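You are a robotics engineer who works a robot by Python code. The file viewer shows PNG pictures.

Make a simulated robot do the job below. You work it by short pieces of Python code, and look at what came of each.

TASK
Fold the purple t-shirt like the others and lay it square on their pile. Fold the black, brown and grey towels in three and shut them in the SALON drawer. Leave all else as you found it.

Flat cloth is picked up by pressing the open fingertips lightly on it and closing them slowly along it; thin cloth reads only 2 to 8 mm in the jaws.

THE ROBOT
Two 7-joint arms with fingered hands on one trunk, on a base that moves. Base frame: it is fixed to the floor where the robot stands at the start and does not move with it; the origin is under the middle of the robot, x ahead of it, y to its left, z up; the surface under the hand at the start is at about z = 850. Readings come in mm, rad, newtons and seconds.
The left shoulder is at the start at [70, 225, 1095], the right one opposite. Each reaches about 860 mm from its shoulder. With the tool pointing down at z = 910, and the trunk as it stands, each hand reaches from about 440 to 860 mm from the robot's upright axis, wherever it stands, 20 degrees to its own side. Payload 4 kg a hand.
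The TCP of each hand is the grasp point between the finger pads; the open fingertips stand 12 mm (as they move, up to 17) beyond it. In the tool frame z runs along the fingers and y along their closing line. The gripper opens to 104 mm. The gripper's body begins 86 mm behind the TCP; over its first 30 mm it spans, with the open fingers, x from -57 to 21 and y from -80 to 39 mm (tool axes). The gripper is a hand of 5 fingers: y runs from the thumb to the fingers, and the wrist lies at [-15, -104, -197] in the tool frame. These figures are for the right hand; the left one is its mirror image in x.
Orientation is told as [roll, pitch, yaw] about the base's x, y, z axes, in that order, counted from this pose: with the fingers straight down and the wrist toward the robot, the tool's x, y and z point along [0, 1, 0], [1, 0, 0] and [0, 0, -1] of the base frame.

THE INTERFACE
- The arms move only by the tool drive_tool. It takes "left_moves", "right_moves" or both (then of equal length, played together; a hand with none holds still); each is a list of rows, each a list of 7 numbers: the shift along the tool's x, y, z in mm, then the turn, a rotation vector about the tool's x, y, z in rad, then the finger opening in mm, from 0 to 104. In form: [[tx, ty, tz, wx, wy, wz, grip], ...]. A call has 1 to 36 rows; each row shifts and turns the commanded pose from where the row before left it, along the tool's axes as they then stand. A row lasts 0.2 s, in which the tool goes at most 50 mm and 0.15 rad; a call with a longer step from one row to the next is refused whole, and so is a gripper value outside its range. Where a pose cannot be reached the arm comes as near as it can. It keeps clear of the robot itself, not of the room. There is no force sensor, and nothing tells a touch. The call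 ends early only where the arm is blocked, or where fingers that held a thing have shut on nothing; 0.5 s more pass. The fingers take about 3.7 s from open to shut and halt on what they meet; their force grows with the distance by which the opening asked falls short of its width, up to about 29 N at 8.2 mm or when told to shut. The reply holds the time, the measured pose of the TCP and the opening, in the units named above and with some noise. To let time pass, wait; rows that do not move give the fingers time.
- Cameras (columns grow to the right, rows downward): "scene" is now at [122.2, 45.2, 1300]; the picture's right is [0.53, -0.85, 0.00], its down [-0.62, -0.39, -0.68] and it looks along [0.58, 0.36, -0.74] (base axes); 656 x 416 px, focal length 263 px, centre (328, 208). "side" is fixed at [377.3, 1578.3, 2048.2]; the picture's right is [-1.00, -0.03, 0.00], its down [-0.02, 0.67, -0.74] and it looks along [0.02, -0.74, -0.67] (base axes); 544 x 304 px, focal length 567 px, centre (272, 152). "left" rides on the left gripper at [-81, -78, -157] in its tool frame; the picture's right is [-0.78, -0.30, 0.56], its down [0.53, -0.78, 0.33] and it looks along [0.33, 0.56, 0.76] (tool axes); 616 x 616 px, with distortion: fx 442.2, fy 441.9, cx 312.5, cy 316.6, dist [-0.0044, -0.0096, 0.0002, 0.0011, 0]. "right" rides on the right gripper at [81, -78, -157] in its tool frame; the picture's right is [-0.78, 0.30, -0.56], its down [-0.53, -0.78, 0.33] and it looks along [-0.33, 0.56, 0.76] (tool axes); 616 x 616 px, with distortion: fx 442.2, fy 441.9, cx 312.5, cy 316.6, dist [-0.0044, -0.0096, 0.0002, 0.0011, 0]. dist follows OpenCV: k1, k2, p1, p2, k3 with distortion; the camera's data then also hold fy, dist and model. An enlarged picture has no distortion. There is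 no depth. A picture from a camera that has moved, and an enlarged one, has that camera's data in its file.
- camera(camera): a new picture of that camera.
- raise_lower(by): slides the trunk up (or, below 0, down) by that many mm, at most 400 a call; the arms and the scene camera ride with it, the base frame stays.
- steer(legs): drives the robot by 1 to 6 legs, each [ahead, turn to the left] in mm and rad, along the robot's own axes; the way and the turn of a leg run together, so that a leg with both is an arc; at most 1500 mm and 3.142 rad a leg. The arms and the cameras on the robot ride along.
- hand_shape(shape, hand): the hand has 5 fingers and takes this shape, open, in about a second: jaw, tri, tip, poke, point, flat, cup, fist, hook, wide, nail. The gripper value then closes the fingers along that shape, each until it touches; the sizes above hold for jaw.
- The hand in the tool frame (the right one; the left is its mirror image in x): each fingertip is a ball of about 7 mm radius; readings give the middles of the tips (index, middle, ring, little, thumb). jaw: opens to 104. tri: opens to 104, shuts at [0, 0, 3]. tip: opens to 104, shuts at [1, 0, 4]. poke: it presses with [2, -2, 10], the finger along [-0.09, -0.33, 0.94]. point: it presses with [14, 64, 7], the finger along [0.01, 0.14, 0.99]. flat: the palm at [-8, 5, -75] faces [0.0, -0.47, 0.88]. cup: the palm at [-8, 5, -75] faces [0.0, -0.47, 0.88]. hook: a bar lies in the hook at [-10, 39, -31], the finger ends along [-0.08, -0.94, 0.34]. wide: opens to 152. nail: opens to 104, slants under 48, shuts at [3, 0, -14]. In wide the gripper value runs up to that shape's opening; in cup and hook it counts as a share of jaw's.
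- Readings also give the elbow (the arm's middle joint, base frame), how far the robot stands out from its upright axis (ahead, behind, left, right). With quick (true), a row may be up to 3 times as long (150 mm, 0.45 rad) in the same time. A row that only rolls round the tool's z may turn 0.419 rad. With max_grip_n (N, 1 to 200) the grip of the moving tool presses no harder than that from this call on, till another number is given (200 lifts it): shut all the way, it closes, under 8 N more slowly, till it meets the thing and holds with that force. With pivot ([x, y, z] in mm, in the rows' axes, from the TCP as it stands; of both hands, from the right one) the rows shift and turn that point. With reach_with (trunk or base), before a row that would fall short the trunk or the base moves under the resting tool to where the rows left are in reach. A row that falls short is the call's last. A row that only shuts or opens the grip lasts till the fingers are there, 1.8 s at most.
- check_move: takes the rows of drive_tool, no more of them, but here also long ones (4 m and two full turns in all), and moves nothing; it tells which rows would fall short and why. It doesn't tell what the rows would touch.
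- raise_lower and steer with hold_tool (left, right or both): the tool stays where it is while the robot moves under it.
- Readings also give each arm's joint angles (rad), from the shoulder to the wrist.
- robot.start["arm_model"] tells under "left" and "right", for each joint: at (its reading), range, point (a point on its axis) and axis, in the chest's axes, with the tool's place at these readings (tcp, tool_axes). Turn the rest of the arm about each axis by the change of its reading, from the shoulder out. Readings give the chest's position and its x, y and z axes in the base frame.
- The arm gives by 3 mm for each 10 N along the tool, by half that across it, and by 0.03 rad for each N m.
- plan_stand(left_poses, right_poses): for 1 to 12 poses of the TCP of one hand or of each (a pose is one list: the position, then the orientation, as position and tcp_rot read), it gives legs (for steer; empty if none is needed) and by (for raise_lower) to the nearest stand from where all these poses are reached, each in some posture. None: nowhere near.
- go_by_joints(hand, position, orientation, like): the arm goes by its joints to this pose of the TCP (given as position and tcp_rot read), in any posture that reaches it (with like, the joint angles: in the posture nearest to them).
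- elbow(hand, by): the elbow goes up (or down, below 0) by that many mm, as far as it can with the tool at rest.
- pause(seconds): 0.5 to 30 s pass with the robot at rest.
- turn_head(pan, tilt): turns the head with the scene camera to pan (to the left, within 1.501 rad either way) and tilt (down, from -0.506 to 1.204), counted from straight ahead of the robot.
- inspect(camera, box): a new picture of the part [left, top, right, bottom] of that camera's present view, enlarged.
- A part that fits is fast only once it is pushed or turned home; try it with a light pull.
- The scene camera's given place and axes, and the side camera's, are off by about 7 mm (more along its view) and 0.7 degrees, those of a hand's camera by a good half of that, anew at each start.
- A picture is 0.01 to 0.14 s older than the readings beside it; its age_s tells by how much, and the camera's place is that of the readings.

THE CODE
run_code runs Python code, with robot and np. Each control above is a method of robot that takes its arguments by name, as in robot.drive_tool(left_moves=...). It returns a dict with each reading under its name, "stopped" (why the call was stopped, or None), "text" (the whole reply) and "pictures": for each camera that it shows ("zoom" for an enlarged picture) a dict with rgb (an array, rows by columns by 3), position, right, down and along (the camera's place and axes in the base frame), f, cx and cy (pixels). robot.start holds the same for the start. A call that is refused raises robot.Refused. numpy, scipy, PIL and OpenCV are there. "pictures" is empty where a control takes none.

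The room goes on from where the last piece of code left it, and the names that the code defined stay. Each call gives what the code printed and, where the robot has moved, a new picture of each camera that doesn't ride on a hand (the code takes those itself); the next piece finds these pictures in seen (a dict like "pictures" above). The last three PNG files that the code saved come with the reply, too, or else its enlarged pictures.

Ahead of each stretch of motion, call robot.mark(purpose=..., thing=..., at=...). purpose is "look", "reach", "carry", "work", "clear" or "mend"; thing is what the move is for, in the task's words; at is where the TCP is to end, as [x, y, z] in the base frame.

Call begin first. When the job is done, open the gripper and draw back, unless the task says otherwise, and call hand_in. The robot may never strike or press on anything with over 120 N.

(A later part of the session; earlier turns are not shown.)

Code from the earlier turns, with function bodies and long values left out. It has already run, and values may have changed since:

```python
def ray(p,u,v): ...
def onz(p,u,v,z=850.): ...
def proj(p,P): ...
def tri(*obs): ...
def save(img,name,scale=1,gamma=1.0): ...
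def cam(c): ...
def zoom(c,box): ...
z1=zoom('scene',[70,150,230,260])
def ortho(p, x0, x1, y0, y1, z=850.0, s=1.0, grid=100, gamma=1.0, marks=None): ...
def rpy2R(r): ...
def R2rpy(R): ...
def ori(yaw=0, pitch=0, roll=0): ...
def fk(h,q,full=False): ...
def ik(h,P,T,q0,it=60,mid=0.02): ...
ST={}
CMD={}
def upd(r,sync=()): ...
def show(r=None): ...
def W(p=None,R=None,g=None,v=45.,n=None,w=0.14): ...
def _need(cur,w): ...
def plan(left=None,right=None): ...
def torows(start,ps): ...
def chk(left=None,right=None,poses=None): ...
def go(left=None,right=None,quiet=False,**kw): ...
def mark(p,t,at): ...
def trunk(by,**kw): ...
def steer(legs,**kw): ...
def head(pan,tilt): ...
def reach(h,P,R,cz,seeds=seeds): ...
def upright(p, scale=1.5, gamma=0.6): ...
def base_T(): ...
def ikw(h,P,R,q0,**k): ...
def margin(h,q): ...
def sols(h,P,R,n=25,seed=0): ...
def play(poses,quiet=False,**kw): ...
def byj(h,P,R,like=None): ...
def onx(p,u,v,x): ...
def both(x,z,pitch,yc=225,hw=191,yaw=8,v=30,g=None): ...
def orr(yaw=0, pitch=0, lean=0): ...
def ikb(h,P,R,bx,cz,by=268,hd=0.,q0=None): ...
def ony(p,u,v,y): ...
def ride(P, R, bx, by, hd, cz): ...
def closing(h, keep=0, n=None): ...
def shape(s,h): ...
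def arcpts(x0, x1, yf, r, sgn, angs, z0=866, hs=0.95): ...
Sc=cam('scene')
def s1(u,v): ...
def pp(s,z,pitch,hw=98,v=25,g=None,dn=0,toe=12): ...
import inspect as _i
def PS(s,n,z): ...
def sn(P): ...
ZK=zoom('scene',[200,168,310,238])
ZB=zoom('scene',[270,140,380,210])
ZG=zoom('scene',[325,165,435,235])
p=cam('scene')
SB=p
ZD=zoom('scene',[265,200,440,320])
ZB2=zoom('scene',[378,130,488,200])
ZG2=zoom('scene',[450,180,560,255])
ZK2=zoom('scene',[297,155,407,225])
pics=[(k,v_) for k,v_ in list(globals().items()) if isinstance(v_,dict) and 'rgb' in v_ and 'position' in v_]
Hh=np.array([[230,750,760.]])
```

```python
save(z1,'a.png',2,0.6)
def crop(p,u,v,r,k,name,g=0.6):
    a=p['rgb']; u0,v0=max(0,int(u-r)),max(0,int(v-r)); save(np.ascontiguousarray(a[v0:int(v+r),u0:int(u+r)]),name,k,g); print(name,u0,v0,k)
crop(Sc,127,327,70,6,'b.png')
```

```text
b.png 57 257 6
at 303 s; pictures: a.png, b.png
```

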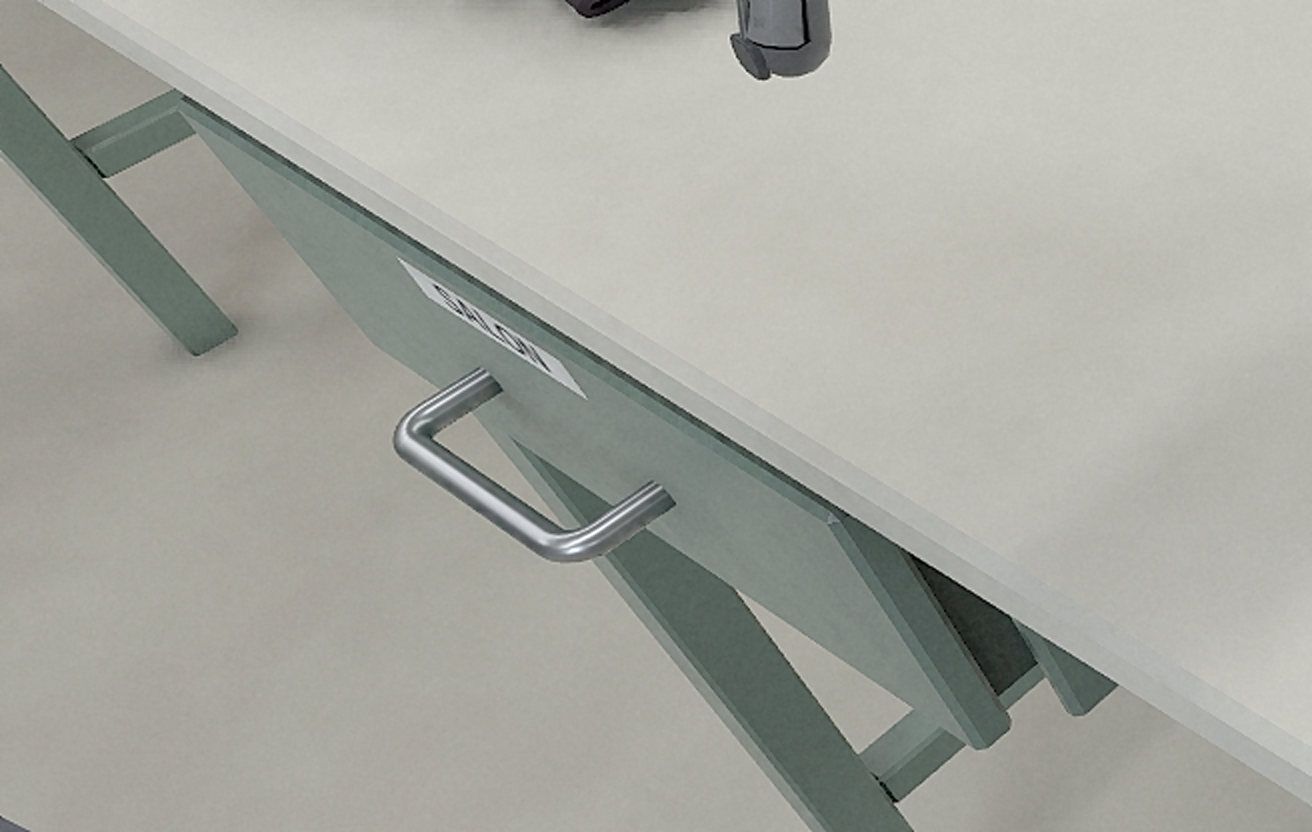

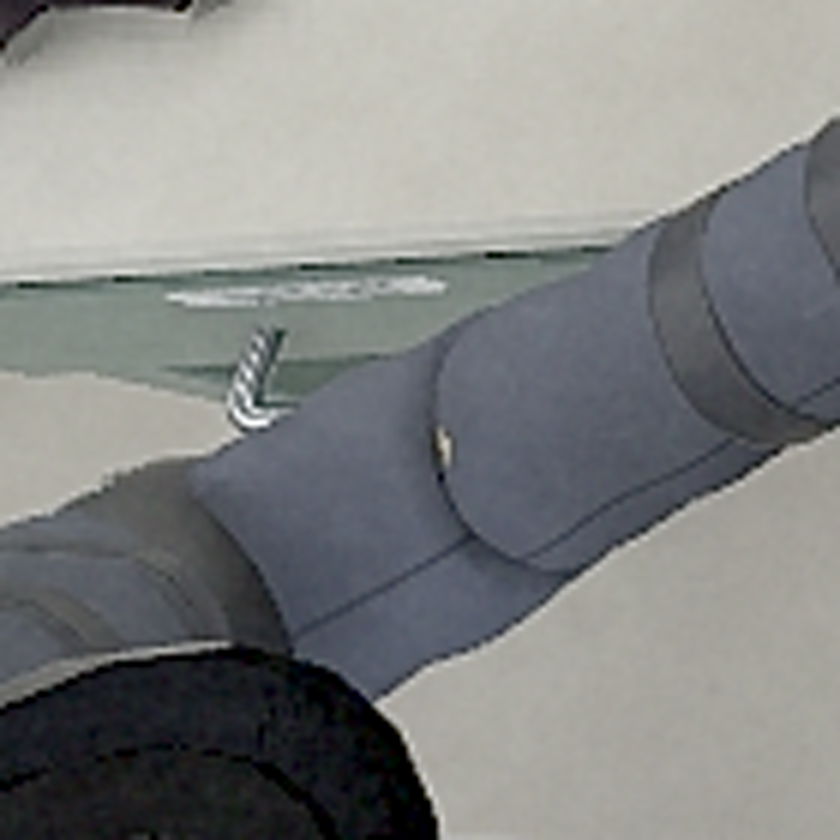

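```python
for nm,a_,b_ in [('postR',(667,492),(530,502)),('postL',(493,378),(428,320)),('bendR',(566,547),(470,523)),('bendL',(410,437),(375,352)),('TR',(830,522),(698,728)),('BR',(978,748),(672,800)),('TL',(180,108),(304,28)),('labelBR',(586,397),(526,448)),('labelTL',(398,258),(430,266))]:
    print(nm,tri((z1,a_[0]/2,a_[1]/2),(ZD,b_[0]/2,b_[1]/2)))
print('table edge start pic',onz(z1,700/2,375/2,850),onz(z1,1200/2,680/2,850))
r=cam('right'); save(r,'r.png',1.5,0.45)
save(ZK2,'k.png',2,0.4)
```

```text
postR (array([269.26, 715.88, 749.33]), [1.5, 1.5])
postL (array([269.01, 824.88, 750.59]), [1.3, 1.3])
bendR (array([235.95, 718.71, 752.81]), [0.9, 0.9])
bendL (array([235.89, 820.96, 751.06]), [0.0, 0.0])
TR (array([269.68, 575.02, 819.58]), [1.7, 1.7])
BR (array([270.17, 577.24, 691.57]), [1.0, 1.0])
TL (array([272.4 , 975.07, 817.82]), [0.1, 0.1])
labelBR (array([269.37, 723.52, 796.22]), [0.6, 0.6])
labelTL (array([268.49, 818.87, 816.55]), [0.8, 0.8])
table edge start pic [279.07 629.64 850.  ] [279.74 405.14 850.  ]
at 303 s; pictures: r.png, k.png
```

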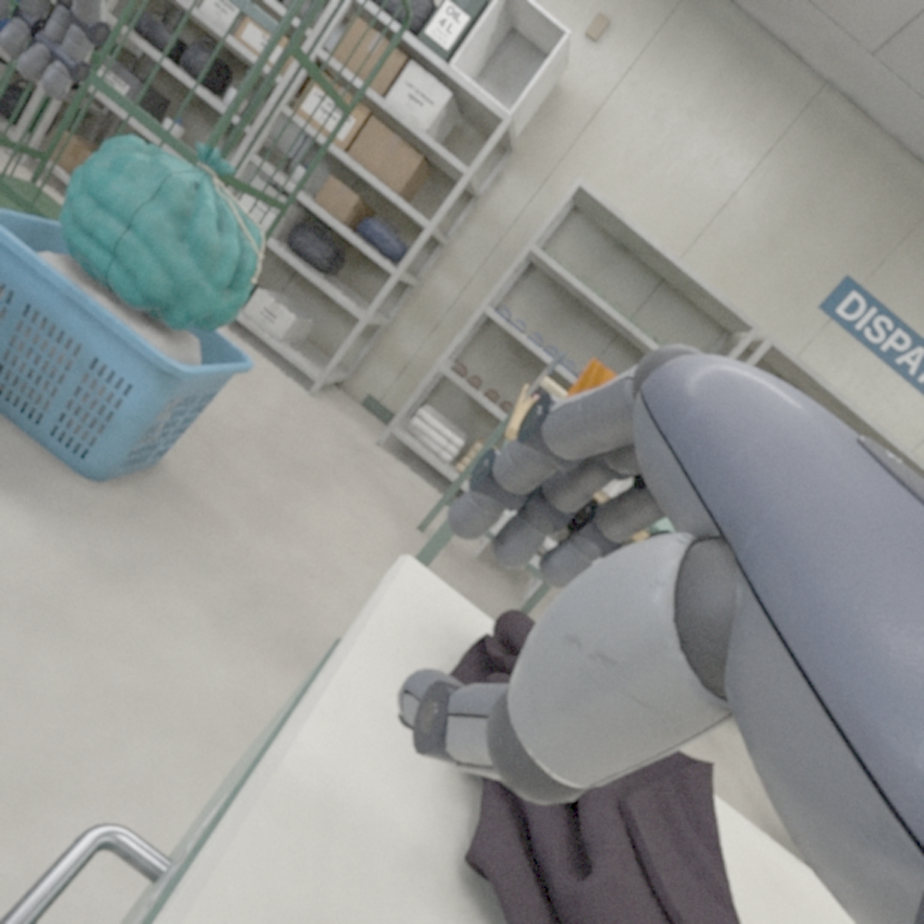

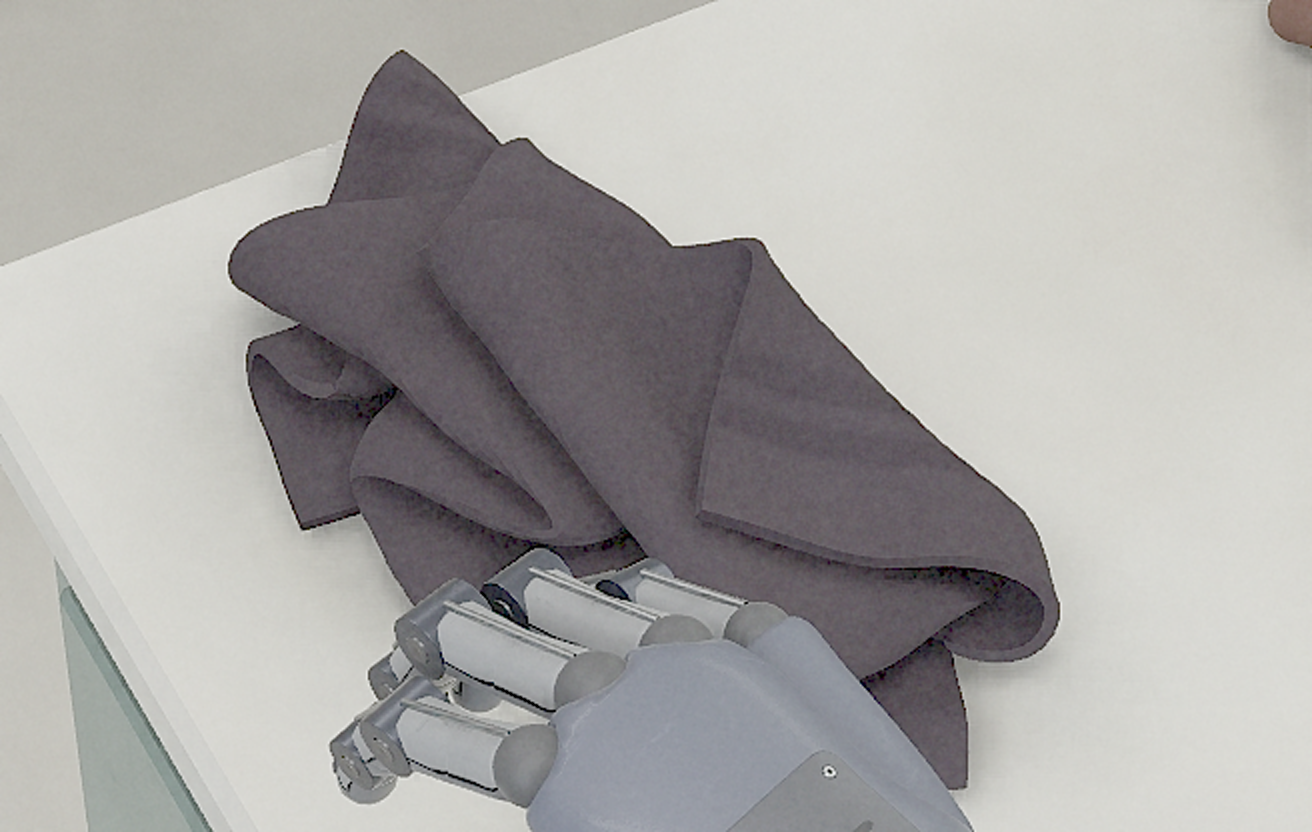

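```python
import dis
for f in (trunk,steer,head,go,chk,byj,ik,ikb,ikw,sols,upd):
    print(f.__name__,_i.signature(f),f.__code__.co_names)
print('A',tri((ZK,680/2,452/2),(ZK2,700/2,513/2)))
print('C',tri((ZK,374/2,550/2),(ZK2,303/2,528/2)),onz(ZK2,303/2,528/2,852))
print('B',onz(ZK2,967/2,788/2,852))
print('loop',tri((ZK,1000/2,490/2),(ZK2,1058/2,615/2)))
print('A-fold',tri((ZK,718/2,244/2),(ZK2,757/2,241/2)))
print('D',tri((ZK,445/2,178/2),(ZK2,402/2,52/2)))
print('grey top corner',tri((ZG,780/2,245/2),(ZG2,899/2,215/2)))
print('grey bottom corner',tri((ZG,928/2,670/2),(ZG2,1015/2,803/2)))
print('grey loop',tri((ZG,1027/2,560/2),(ZG2,1168/2,680/2)))
print('grey far corner',tri((ZG,236/2,270/2),(ZG2,147/2,84/2)))
print('brown corner',onz(ZB,682/2,708/2,851),'fold',tri((ZB,428/2,415/2),(ZB2,420/2,388/2)),'under',tri((ZB,532/2,600/2),(ZB2,512/2,652/2)))
```

```text
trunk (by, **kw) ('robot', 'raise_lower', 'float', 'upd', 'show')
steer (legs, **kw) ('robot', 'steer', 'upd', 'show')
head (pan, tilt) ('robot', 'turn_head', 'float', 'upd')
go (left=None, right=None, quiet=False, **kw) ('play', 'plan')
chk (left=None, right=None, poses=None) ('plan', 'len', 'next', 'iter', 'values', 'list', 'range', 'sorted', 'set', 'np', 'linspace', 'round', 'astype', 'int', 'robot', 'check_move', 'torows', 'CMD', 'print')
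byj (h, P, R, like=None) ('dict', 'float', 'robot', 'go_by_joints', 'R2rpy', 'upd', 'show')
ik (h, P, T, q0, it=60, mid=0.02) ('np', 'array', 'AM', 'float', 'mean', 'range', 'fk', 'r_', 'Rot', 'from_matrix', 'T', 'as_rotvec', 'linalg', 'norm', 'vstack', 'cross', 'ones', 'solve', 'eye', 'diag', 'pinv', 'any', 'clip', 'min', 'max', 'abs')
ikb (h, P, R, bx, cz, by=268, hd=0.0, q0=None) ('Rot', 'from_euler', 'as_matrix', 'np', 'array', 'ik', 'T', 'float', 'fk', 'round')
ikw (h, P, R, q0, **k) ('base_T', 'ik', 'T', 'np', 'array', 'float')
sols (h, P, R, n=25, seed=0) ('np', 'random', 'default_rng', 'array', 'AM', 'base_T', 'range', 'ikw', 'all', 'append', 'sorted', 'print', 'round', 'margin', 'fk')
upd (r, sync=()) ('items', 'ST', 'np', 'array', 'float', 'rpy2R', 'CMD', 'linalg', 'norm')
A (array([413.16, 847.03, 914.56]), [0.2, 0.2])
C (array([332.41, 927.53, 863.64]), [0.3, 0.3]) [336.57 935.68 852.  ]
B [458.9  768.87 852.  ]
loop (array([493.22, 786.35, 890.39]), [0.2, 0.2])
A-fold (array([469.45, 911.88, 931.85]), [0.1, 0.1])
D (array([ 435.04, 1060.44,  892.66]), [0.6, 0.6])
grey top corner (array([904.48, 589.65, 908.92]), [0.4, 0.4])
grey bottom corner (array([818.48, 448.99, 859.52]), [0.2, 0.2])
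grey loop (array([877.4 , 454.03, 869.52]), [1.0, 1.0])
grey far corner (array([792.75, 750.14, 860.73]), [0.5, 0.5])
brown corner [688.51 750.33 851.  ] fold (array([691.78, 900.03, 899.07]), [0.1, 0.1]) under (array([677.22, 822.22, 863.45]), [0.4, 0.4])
at 303 s; pictures: none, as the robot has not moved
```

```python
bx,by,hd=ST['robot x, y, heading']
qL=np.array(ST['left_joints']) if 'left_joints' in ST else None
print([k for k in ST])
for cz in (1300,1250,1200):
    for yaw,pit in ((0,45),(15,35),(0,30)):
        print(cz,yaw,pit)
        for x in (232,80,-90):
            print('  ',x,ikb('left',[x,756,750],ori(yaw,pit),bx,cz,by,hd))
```

```text
['stopped', 'clock', 'left_position', 'left_tcp_rot', 'left_finger_gap', 'left_shape', 'left_fingertips', 'left_joint angles', 'left_elbow', 'right_position', 'right_tcp_rot', 'right_finger_gap', 'right_shape', 'right_fingertips', 'right_joint angles', 'right_elbow', 'trunk travel left (down, up)', 'robot x, y, heading', 'stands out', 'chest position', 'chest axes', 'head pan, tilt', 'arm_model', "right joints allow a turn about the tool's z of", "left joints allow a turn about the tool's z of", 'right hand out of reach, approached as far as the arm can', 'stopped in row 5 (left hand)', 'stopped in row 8 (left hand)']
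1300 0 45
   232 (array([ 0.47, -0.07, -0.61,  0.49,  2.06, -1.04, -2.23]), array([-103.,  566., 1014.]))
   80 (array([ 0.73,  0.41, -1.81,  0.8 ,  0.28,  1.01,  0.54]), array([-247.,  626., 1066.]))
   -90 (array([ 0.68,  0.6 , -1.79,  0.62,  0.22,  1.38,  0.56]), array([-307.,  604., 1078.]))
1300 15 35
   232 (array([ 0.28,  0.06, -0.76,  1.01,  1.87, -0.52, -1.8 ]), array([-154.,  514.,  987.]))
   80 (array([ 0.12,  0.34, -0.56,  1.22,  1.92, -0.73, -1.82]), array([-251.,  476.,  989.]))
   -90 (array([ 0.03,  0.55, -0.35,  1.15,  2.1 , -1.04, -1.98]), array([-322.,  458., 1016.]))
1300 0 30
   232 (array([ 0.44,  0.04, -0.82,  0.86,  1.77, -0.76, -1.74]), array([-139.,  560., 1007.]))
   80 (array([ 0.28,  0.33, -0.64,  1.11,  1.8 , -0.96, -1.77]), array([-242.,  523., 1001.]))
   -90 (array([ 0.19,  0.54, -0.41,  1.04,  1.91, -1.26, -1.95]), array([-311.,  503., 1022.]))
1250 0 45
   232 (array([ 0.37,  0.04, -0.64,  0.91,  1.94, -0.93, -1.94]), array([-143.,  541.,  947.]))
   80 (array([ 0.23,  0.3 , -0.47,  1.1 ,  1.98, -1.14, -1.91]), array([-237.,  508.,  944.]))
   -90 (array([ 0.19,  0.54, -0.35,  0.98,  2.14, -1.44, -2.04]), array([-313.,  503.,  972.]))
1250 15 35
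   232 (array([ 0.38,  0.23, -1.02,  1.26,  1.85, -0.33, -1.49]), array([-201.,  545.,  952.]))
   80 (array([ 0.12,  0.45, -0.64,  1.44,  1.86, -0.63, -1.61]), array([-286.,  479.,  953.]))
   -90 (array([-0.05,  0.6 , -0.26,  1.37,  2.02, -1.01, -1.8 ]), array([-341.,  439.,  975.]))
1250 0 30
   232 (array([ 0.44,  0.14, -0.88,  1.12,  1.66, -0.72, -1.47]), array([-170.,  563.,  958.]))
   80 (array([ 0.27,  0.42, -0.65,  1.33,  1.75, -0.93, -1.57]), array([-269.,  521.,  959.]))
   -90 (array([ 0.14,  0.63, -0.39,  1.27,  1.93, -1.22, -1.79]), array([-339.,  489.,  984.]))
1200 0 45
   232 (array([ 0.35,  0.13, -0.71,  1.16,  1.89, -0.85, -1.72]), array([-172.,  540.,  897.]))
   80 (array([ 0.2 ,  0.38, -0.49,  1.33,  1.97, -1.08, -1.74]), array([-263.,  501.,  900.]))
   -90 (array([ 0.9 ,  0.93, -1.87,  1.22,  0.21,  1.11,  0.61]), array([-389.,  604., 1063.]))
1200 15 35
   232 (array([ 0.46,  0.32, -1.11,  1.45,  1.48, -0.27, -0.98]), array([-227.,  567.,  918.]))
   80 (array([ 0.15,  0.55, -0.68,  1.63,  1.76, -0.58, -1.37]), array([-312.,  488.,  918.]))
   -90 (array([-0.09,  0.69, -0.24,  1.56,  2.01, -0.96, -1.65]), array([-365.,  432.,  942.]))
1200 0 30
   232 (array([ 0.46,  0.2 , -0.9 ,  1.32,  1.54, -0.72, -1.23]), array([-191.,  571.,  914.]))
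   80 (array([ 0.28,  0.49, -0.65,  1.51,  1.7 , -0.92, -1.39]), array([-290.,  523.,  918.]))
   -90 (array([ 0.11,  0.71, -0.36,  1.45,  1.94, -1.19, -1.65]), array([-361.,  482.,  949.]))
at 303 s; pictures: none, as the robot has not moved
```

```python
RH=ori(8,40)
HB=np.array([232,756,751.])
pre=HB-RH[:,2]*60
mark('reach','SALON drawer',pre)
trunk(-130,hold_tool='right')
print(CMD)
ws=[W([60,830,835],ori(45,32),g=40,v=45),W(pre,RH,g=40,v=40)]
r=chk(ws+[W(HB,RH),W(HB+[-300,0,0],RH)],None)
```

```text
left [-67.5 952.4 844.8] rpy [ -0.11 -21.89  91.5 ] gap 39.8 q [0.351, 0.456, -0.651, 1.635, -0.244, -0.958, 1.009] elbow [-280.0, 545.0, 982.0]
right [289.2 752.6 974.7] rpy [  0.   -39.99 107.09] gap 39.8 q [-0.274, 0.642, -0.147, 2.295, 0.382, -0.487, 0.197] elbow [471.0, 274.0, 998.0]
t 305.5 base [54.2, 310.8, 1.442] chest [51.7, 311.6, 1259.7]
{'left': [array([-67.5, 952.4, 844.8]), array([[-1.  , -0.02, -0.01],
       [-0.03,  0.93,  0.37],
       [-0.  ,  0.37, -0.93]]), 40.0], 'right': [array([289.2, 752.6, 974.7]), array([[-0.96, -0.23, -0.19],
       [-0.29,  0.73,  0.61],
       [-0.  ,  0.64, -0.77]]), 40.0]}
check 20 rows: every row is in reach
left fingertips at the last pose, as now bent (base frame): [[-45.0, 753.0, 765.0], [-47.0, 770.0, 765.0], [-52.0, 786.0, 768.0], [-60.0, 800.0, 779.0], [-88.0, 753.0, 731.0]]
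at 305 s; pictures: scene, side
```

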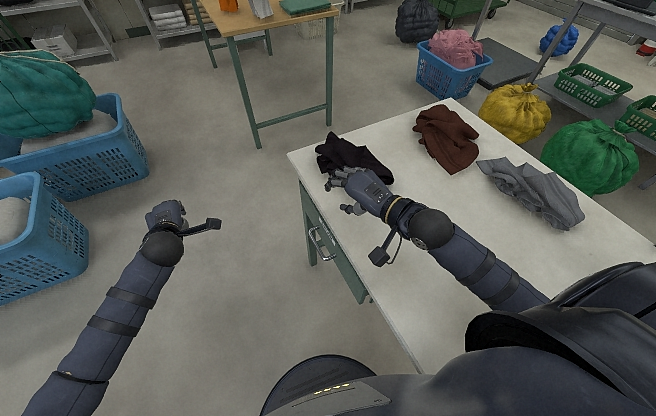

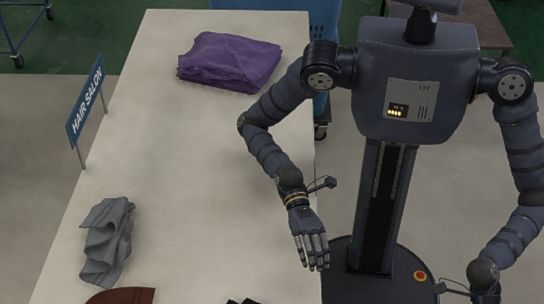

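```python
go(ws,None)
l=cam('left'); save(l,'l.png',1.5,0.6); LH=l
z=zoom('scene',[250,190,410,310]); save(z,'a.png',1.5,0.6)
for P in ([236,719,751],[236,821,751],[269,716,750],[269,825,750]): print(np.round(proj(l,np.array([P],float))[0]*1.5))
```

```text
left [193.1 750.2 796.4] rpy [ -0.4  -39.99   8.42] gap 39.8 q [0.696, 0.454, -1.51, 1.365, -0.016, 0.311, 0.764] elbow [-263.0, 622.0, 1027.0]
right [288.7 752.3 974.7] rpy [  0.   -39.99 107.09] gap 39.8 q [-0.274, 0.642, -0.147, 2.293, 0.382, -0.485, 0.195] elbow [471.0, 274.0, 998.0]
t 308.2 base [54.2, 310.8, 1.442] chest [51.2, 311.2, 1260.0]
[[657. 580.]]
[[436. 679.]]
[[665. 527.]]
[[451. 631.]]
at 308 s; pictures: scene, side, l.png, a.png
```

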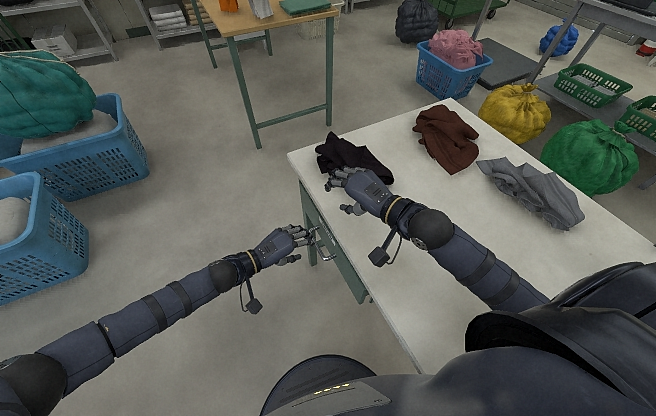

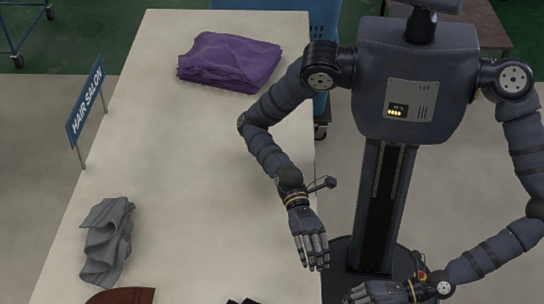

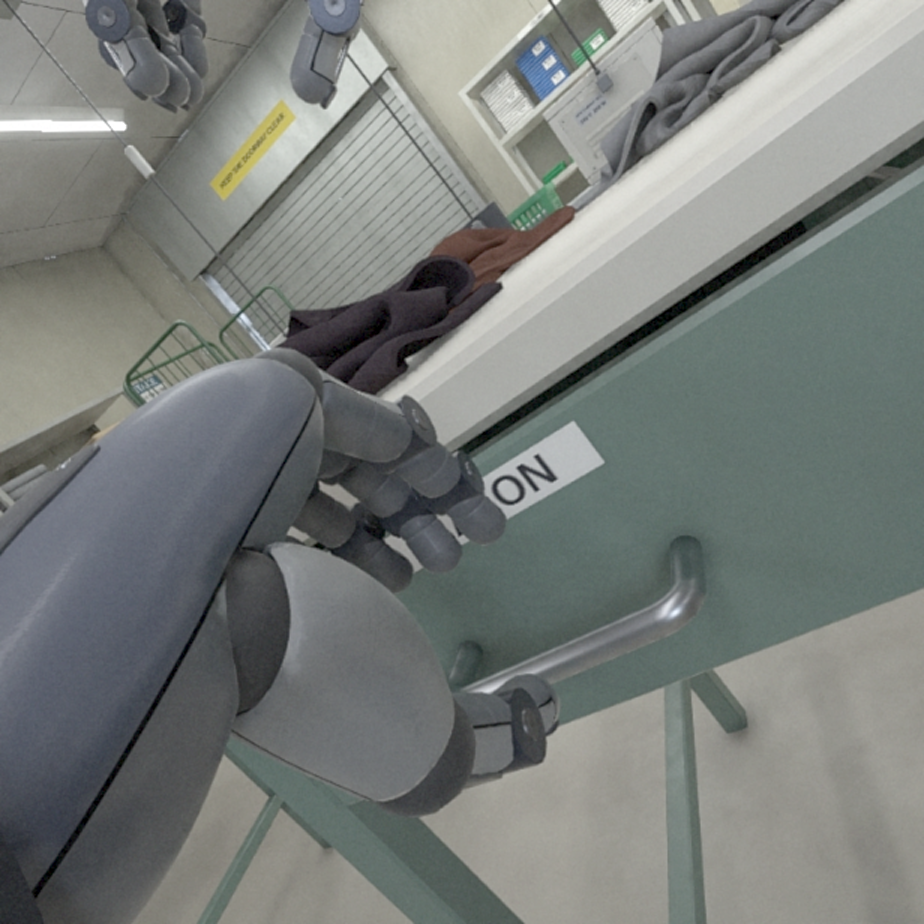

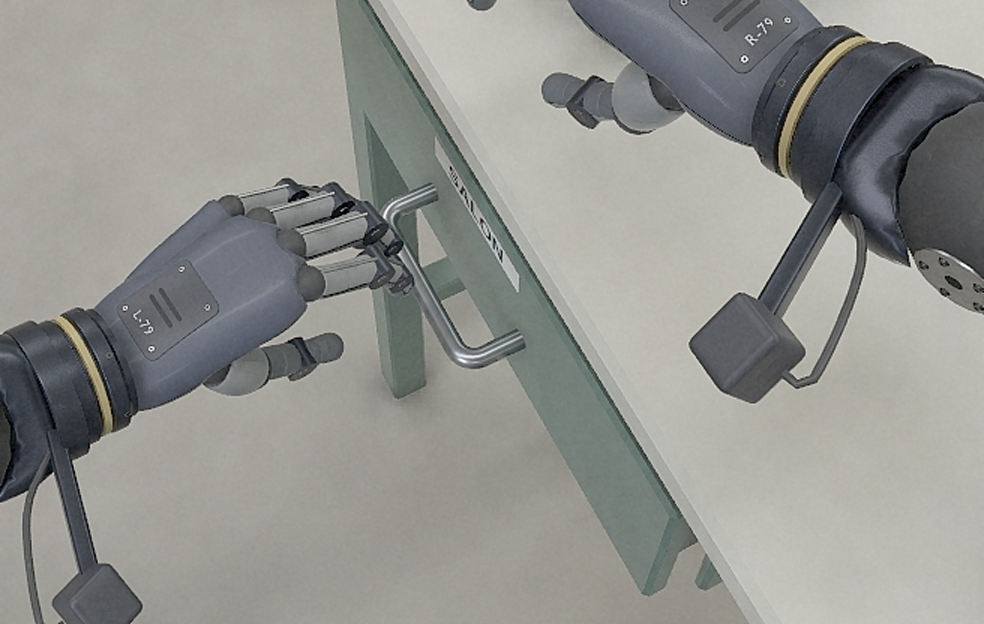

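```python
print('postR',tri((l,686/1.5,545/1.5),(z,520/1.5,340/1.5)))
print('bendR',tri((l,682/1.5,606/1.5),(z,468/1.5,357/1.5)))
print('postL',tri((l,470/1.5,651/1.5),(z,434/1.5,192/1.5)))
print('label',tri((l,604/1.5,462/1.5),(z,518/1.5,292/1.5)))
for x in (230,234,238): print(x,onx(l,580/1.5,655/1.5,x),onx(l,500/1.5,688/1.5,x))
for x in (269,273): print(x,onx(l,686/1.5,545/1.5,x),onx(l,470/1.5,651/1.5,x))
# scene-camera bias at the hand: where does the told thumb/index tip fall in the zoom?
P,R=ST['left_position'],CMD['left'][1]
for t in (ST['left_fingertips'][0],ST['left_fingertips'][4]):
    Q=np.array(P)+R@np.array(t); print(Q,np.round(proj(z,Q[None])[0]*1.5),np.round(proj(l,Q[None])[0]*1.5))
```

```text
postR (array([270.31, 716.75, 739.57]), [2.8, 2.8])
bendR (array([240.14, 722.21, 735.96]), [3.2, 3.2])
postL (array([273.07, 830.76, 734.68]), [2.6, 2.6])
label (array([272.12, 723.97, 784.54]), [2.9, 2.9])
230 [230.   757.47 739.49] [230.   794.53 739.52]
234 [234.   759.85 736.72] [234.   797.71 736.76]
238 [238.   762.23 733.96] [238.  800.9 734. ]
269 [269.   713.71 739.43] [269.   824.46 736.81]
273 [273.   714.89 737.15] [273.   827.63 734.48]
[217.18 747.53 810.74] [[409. 281.]] [[471. 513.]]
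[174.35 747.06 776.27] [[341. 345.]] [[513. 689.]]
at 308 s; pictures: none, as the robot has not moved
```

```python
def T2(a,b): return tri((l,(a[0]-11)/1.5,(a[1]-7)/1.5),(z,(b[0]+9.5)/1.5,(b[1]-2)/1.5))
print('postR',T2((686,545),(520,340)))
print('bendR',T2((682,606),(468,357)))
print('postL',T2((470,651),(434,192)))
print('label',T2((604,462),(518,292)))
for x in (236,240,244): print(x,onx(l,569/1.5,648/1.5,x),onx(z,(432+9.5)/1.5,(305-2)/1.5,x))
```

```text
postR (array([275.5 , 717.71, 740.59]), [0.2, 0.2])
bendR (array([245.43, 723.47, 736.03]), [0.7, 0.7])
postL (array([276.64, 831.29, 738.09]), [1.2, 1.2])
label (array([276.52, 724.59, 786.74]), [0.2, 0.2])
236 [236.   762.78 739.93] [236.   749.58 764.92]
240 [240.   765.2  737.27] [240.   758.56 745.56]
244 [244.   767.61 734.6 ] [244.   767.55 726.2 ]
at 308 s; pictures: none, as the robot has not moved
```

```python
HB=np.array([241.5,759,738.])
RH=ori(5,40)
mark('reach','SALON drawer',HB)
go([W(HB-RH[:,2]*25,RH,g=36,v=25),W(HB+RH[:,2]*1,RH,g=34,v=12)],None)
l=cam('left'); save(l,'l.png',1.5,0.6)
z=zoom('scene',[270,210,380,290]); save(z,'a.png',1.5,0.6)
```

```text
left [241.7 759.  735.9] rpy [  0.17 -39.88   4.98] gap 34.9 q [0.665, 0.183, -1.499, 0.909, -0.086, 0.531, 0.756] elbow [-176.0, 617.0, 1003.0]
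right [289.3 752.5 974.4] rpy [  0.   -39.99 107.09] gap 39.8 q [-0.274, 0.642, -0.147, 2.293, 0.38, -0.483, 0.195] elbow [470.0, 273.0, 999.0]
t 309.9 base [54.2, 310.8, 1.442] chest [52.0, 311.5, 1260.2]
at 310 s; pictures: scene, side, l.png, a.png
```

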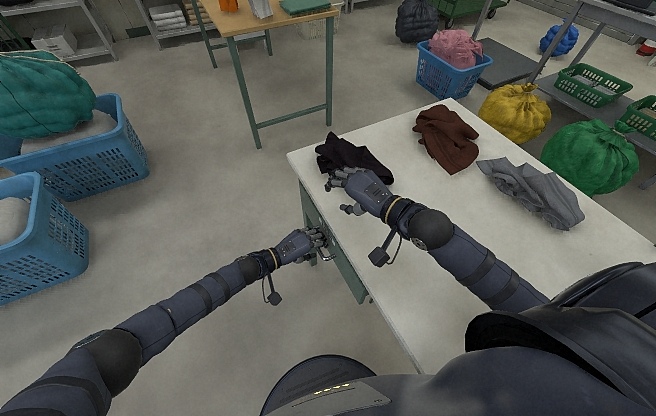

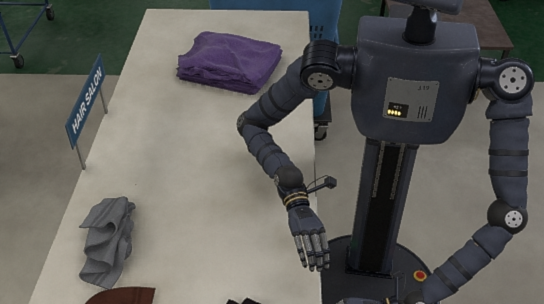

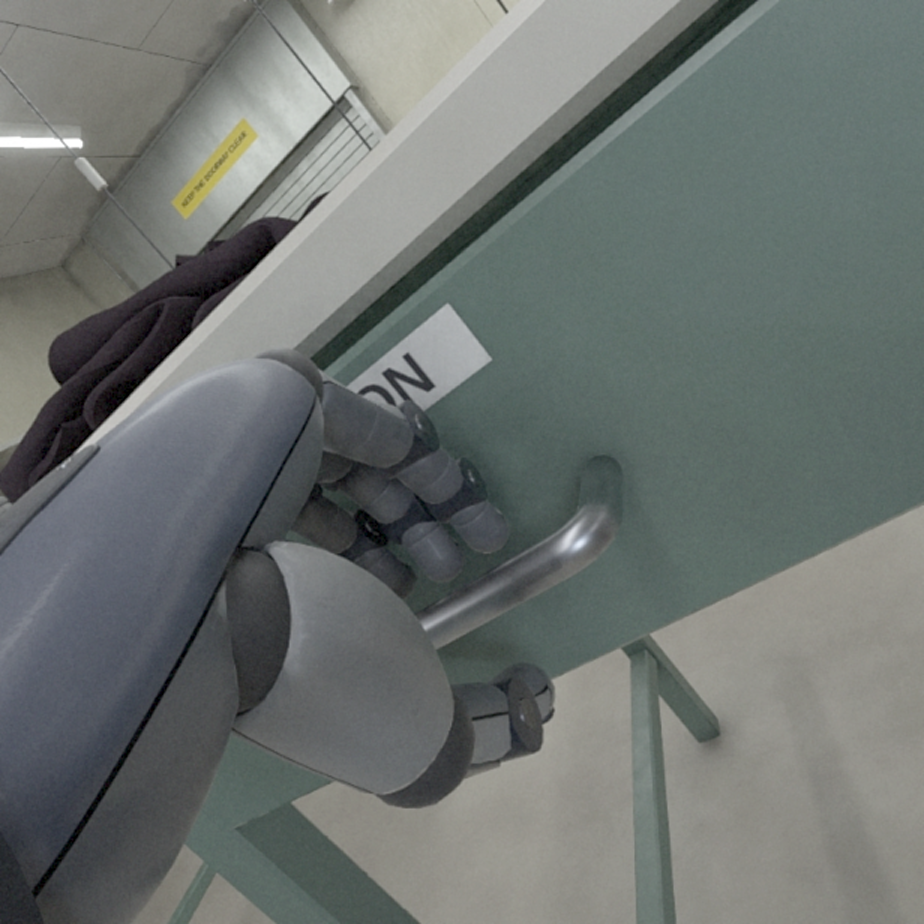

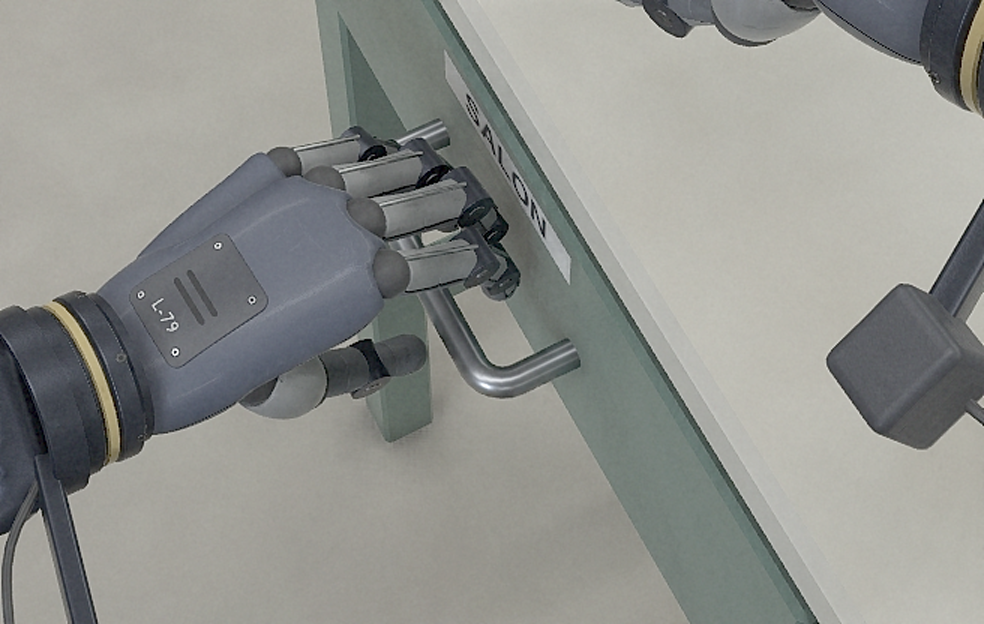

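```python
for a_,b_ in (((686,545),(601,472)),((682,606),(590,540)),((604,462),(492,359))):
    P,e=tri((LH,(a_[0]-11)/1.5,(a_[1]-7)/1.5),(l,(b_[0]-11)/1.5,(b_[1]-7)/1.5)); print(P,e,RH.T@(P-np.array(ST['left_position'])))
for x in (238,241,244): 
    P=onx(l,(500-11)/1.5,(592-7)/1.5,x); print(P,RH.T@(P-np.array(ST['left_position'])))
```

```text
[277.91 718.58 739.17] [0.3, 0.3] [-43.42  27.04  18.42]
[245.52 723.09 735.7 ] [0.3, 0.3] [-36.11   0.39   0.59]
[274.19 723.46 787.52] [0.2, 0.2] [-38.24  55.6  -20.73]
[238.   750.82 738.55] [-7.83 -1.67 -4.86]
[241.   752.57 737.19] [-6.35 -0.13 -1.8 ]
[244.   754.32 735.83] [-4.87  1.4   1.26]
at 310 s; pictures: none, as the robot has not moved
```

```python
G0=HB+RH[:,2]*2.5
go([W(G0,RH,g=0,n=5),W(n=3)],None)
mark('work','SALON drawer',G0+[-200,0,0])
go([W(G0+[-15,0,0],RH,v=6),W(G0+[-200,0,0],RH,v=20)],None)
z=zoom('scene',[190,190,410,340]); save(z,'a.png',2,0.6)
```

```text
left [244.  759.7 733.1] rpy [  0.63 -39.82   4.58] gap 8.8 q [0.663, 0.171, -1.497, 0.89, -0.087, 0.538, 0.749] elbow [-172.0, 617.0, 1002.0]
right [289.9 753.  974.1] rpy [  0.   -39.99 107.09] gap 39.8 q [-0.274, 0.642, -0.147, 2.293, 0.382, -0.483, 0.195] elbow [471.0, 273.0, 999.0]
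t 312.3 base [54.2, 310.8, 1.442] chest [52.5, 312.2, 1260.2]
left [ 43.9 759.5 732.3] rpy [  0.29 -39.82   4.93] gap 8.4 q [0.599, 0.627, -1.459, 1.134, -0.087, 0.752, 0.724] elbow [-318.0, 591.0, 1031.0]
right [289.2 753.2 974.1] rpy [  0.   -39.88 107.09] gap 39.8 q [-0.274, 0.642, -0.147, 2.293, 0.382, -0.483, 0.195] elbow [471.0, 273.0, 999.0]
t 315.4 base [54.2, 310.8, 1.442] chest [51.8, 312.4, 1260.2]
at 315 s; pictures: scene, side, a.png
```

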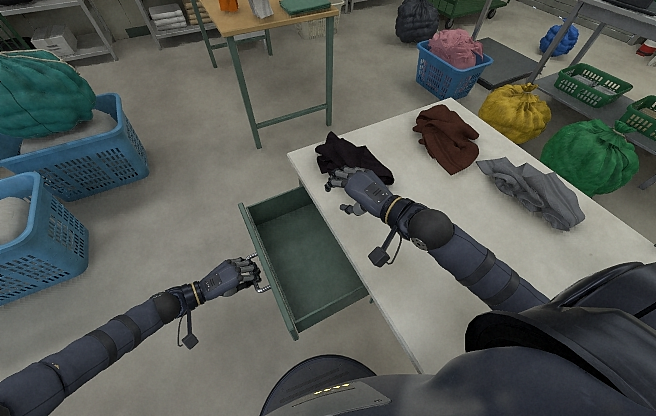

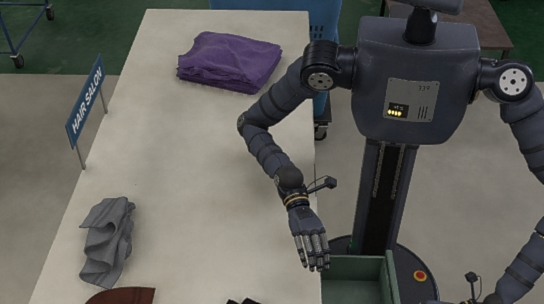

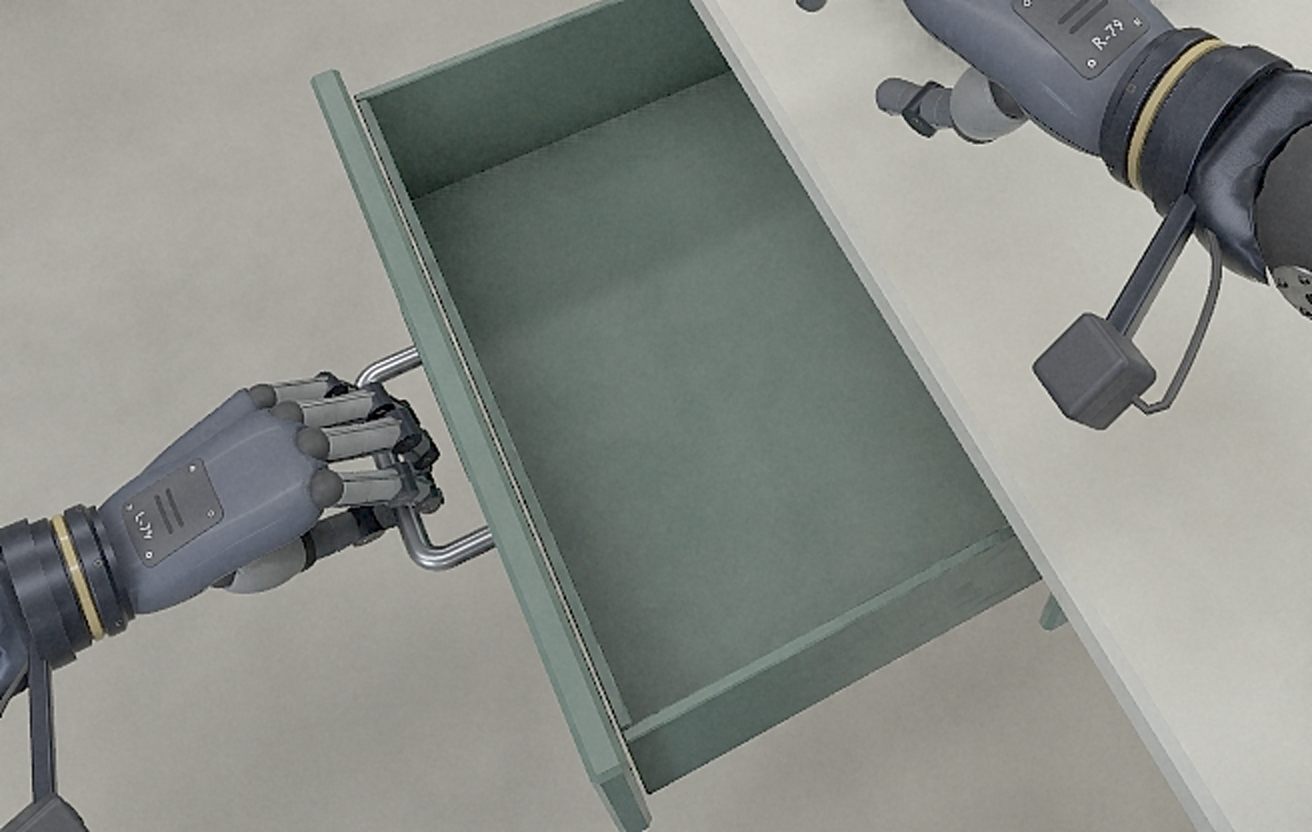

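```python
mark('work','SALON drawer',G0+[-270,0,0])
go([W(G0+[-270,0,0],RH,v=12)],None)
z=zoom('scene',[170,190,410,350]); save(z,'a.png',2,0.6)
```

```text
left [-25.5 758.3 731.7] rpy [  0.29 -39.82   4.93] gap 7.9 q [0.574, 0.737, -1.44, 1.108, -0.082, 0.888, 0.709] elbow [-349.0, 578.0, 1045.0]
right [289.1 753.3 974. ] rpy [  0.   -39.88 107.09] gap 39.8 q [-0.274, 0.642, -0.147, 2.293, 0.382, -0.483, 0.195] elbow [471.0, 273.0, 999.0]
t 317.1 base [54.2, 310.8, 1.442] chest [51.7, 312.6, 1260.1]
at 317 s; pictures: scene, side, a.png
```

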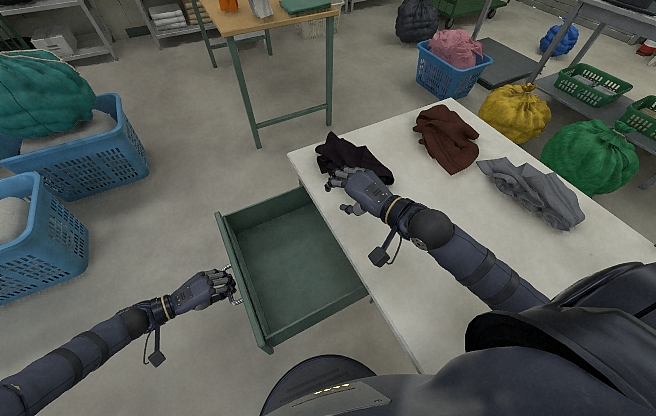

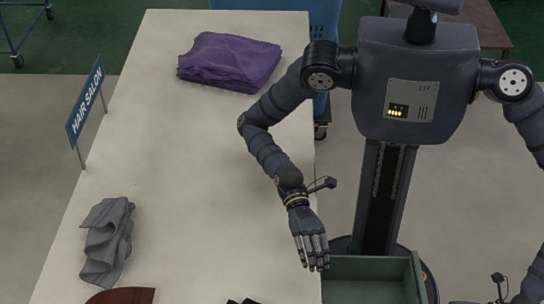

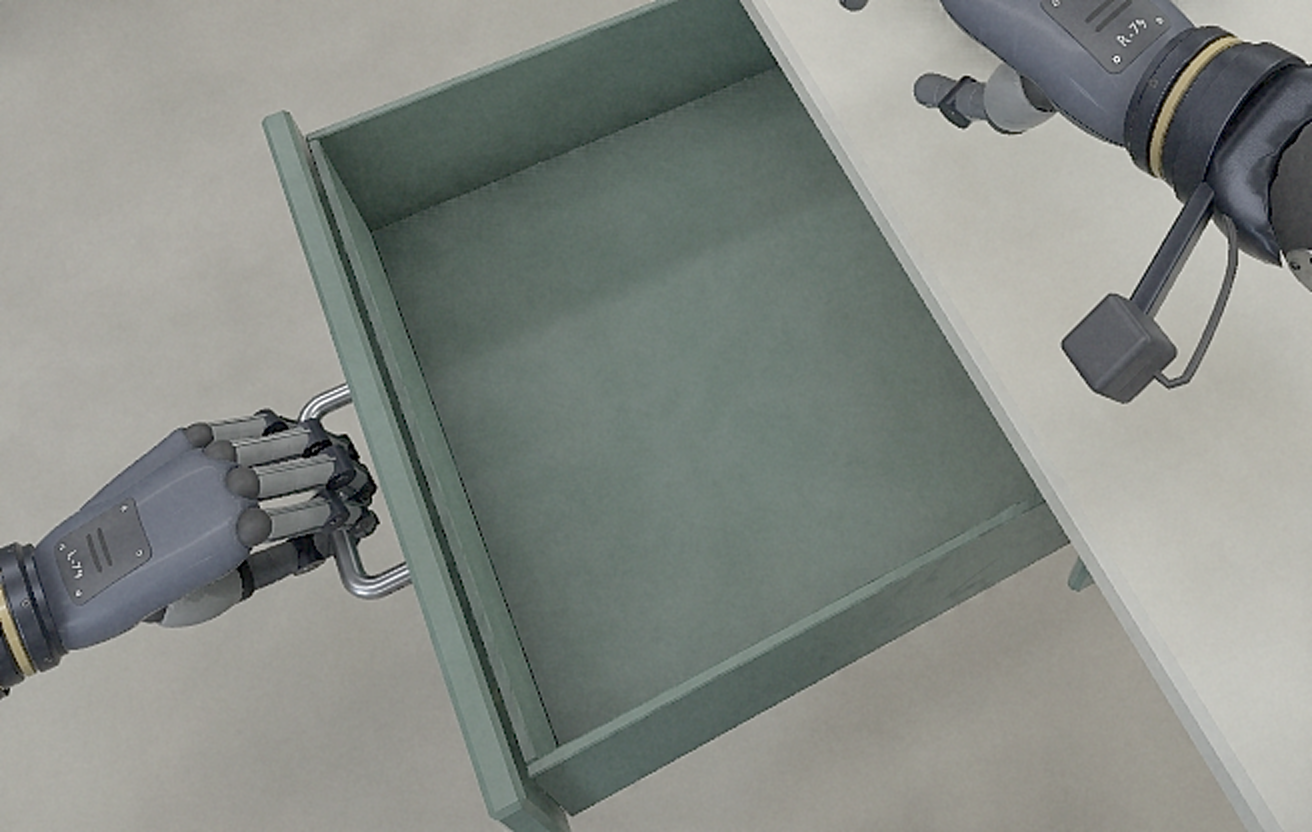

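```python
mark('work','SALON drawer',G0+[-320,0,0])
go([W(G0+[-295,0,0],RH,v=8)],None)
if ST['left_position'][0]<G0[0]-295+2.0: go([W(G0+[-320,0,0],RH,v=8)],None)
z=zoom('scene',[170,190,410,370]); save(z,'a.png',2,0.6); ZO=z
```

```text
left [-50.1 758.  731.7] rpy [  0.4  -39.88   4.58] gap 7.8 q [0.567, 0.766, -1.435, 1.082, -0.082, 0.948, 0.703] elbow [-357.0, 575.0, 1050.0]
right [289.1 753.3 974. ] rpy [  0.   -39.88 107.09] gap 39.8 q [-0.274, 0.642, -0.147, 2.293, 0.382, -0.483, 0.195] elbow [471.0, 273.0, 999.0]
t 318.2 base [54.2, 310.8, 1.442] chest [51.6, 312.6, 1260.2]
left [-75.3 758.2 731.8] rpy [  0.57 -39.88   4.53] gap 7.5 q [0.56, 0.794, -1.428, 1.051, -0.08, 1.005, 0.695] elbow [-364.0, 571.0, 1054.0]
right [289.  753.3 974.1] rpy [  0.   -39.88 107.09] gap 39.8 q [-0.274, 0.642, -0.147, 2.293, 0.382, -0.483, 0.195] elbow [471.0, 273.0, 999.0]
t 319.4 base [54.2, 310.8, 1.442] chest [51.5, 312.5, 1260.2]
at 319 s; pictures: scene, side, a.png
```

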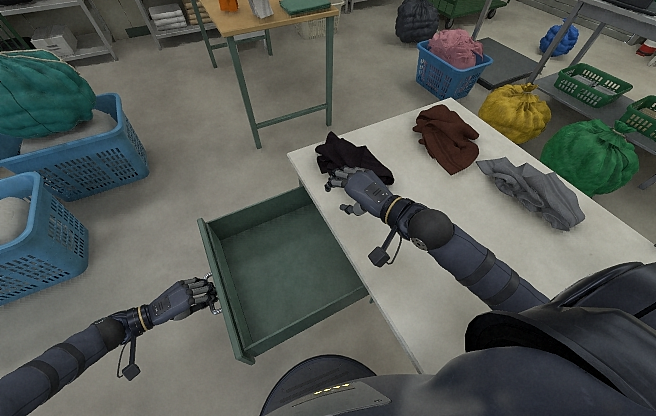

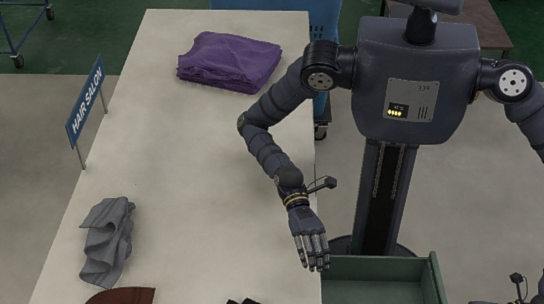

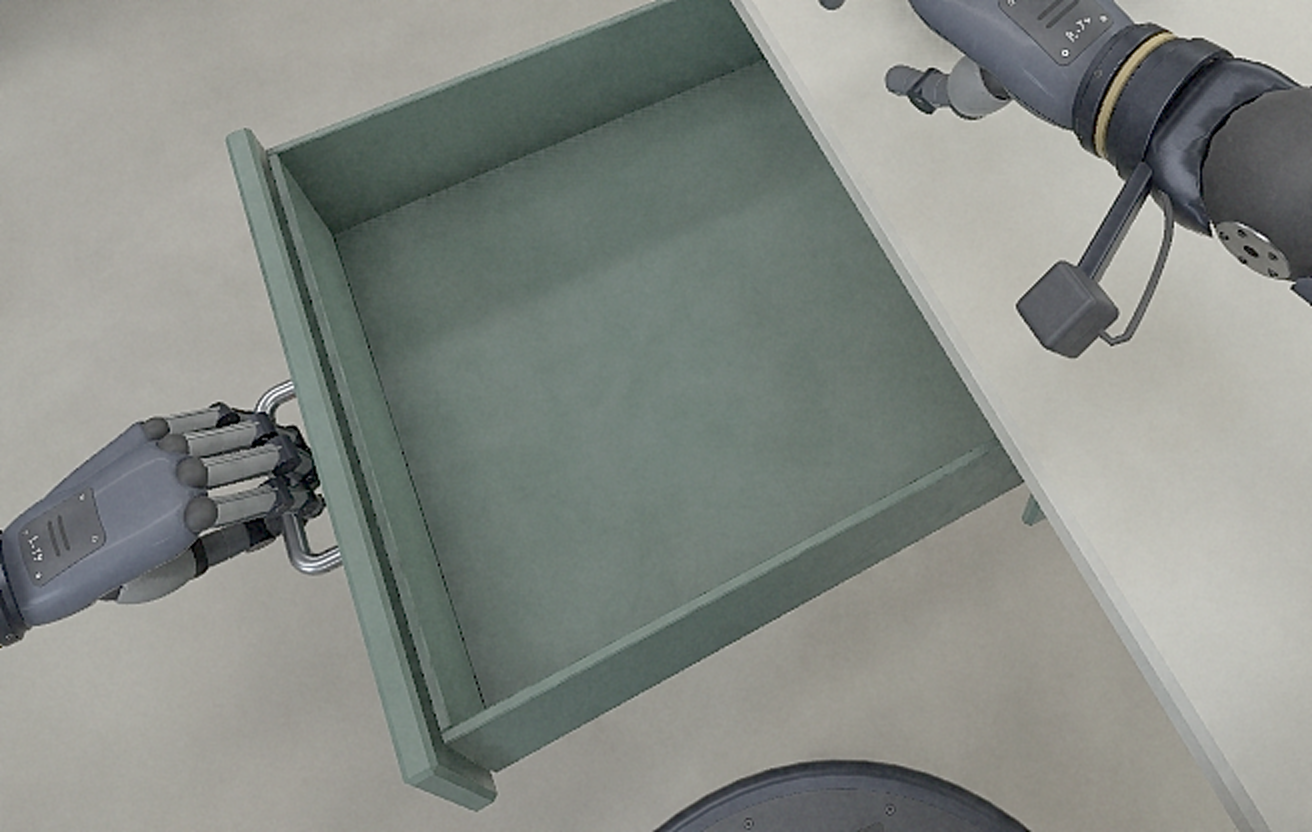

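```python
mark('work','SALON drawer',G0+[-350,0,0])
for d_ in (335,350):
    go([W(G0+[-d_,0,0],RH,v=6)],None)
    if ST['left_position'][0]>G0[0]-d_+3.0: print('lag'); break
z=zoom('scene',[160,190,410,380]); save(z,'a.png',2,0.6); ZO=z
```

```text
left [-90.3 758.2 731.8] rpy [  0.69 -39.88   4.53] gap 7.5 q [0.555, 0.808, -1.422, 1.028, -0.08, 1.044, 0.691] elbow [-368.0, 569.0, 1056.0]
right [289.1 753.4 974. ] rpy [  0.   -39.88 107.09] gap 39.8 q [-0.274, 0.642, -0.147, 2.293, 0.382, -0.483, 0.195] elbow [471.0, 273.0, 999.0]
t 320.5 base [54.2, 310.8, 1.442] chest [51.7, 312.7, 1260.2]
left [-92.2 758.5 731.6] rpy [  0.52 -40.28   4.01] gap 7.0 q [0.557, 0.803, -1.422, 1.0, -0.084, 1.077, 0.691] elbow [-366.0, 570.0, 1055.0]
right [291.5 754.4 973.7] rpy [  0.17 -39.88 106.91] gap 39.8 q [-0.271, 0.641, -0.148, 2.293, 0.38, -0.487, 0.195] elbow [470.0, 274.0, 998.0]
t 321.5 base [54.2, 310.9, 1.44] chest [54.6, 313.6, 1260.2]
lag
at 321 s; pictures: scene, side, a.png
```

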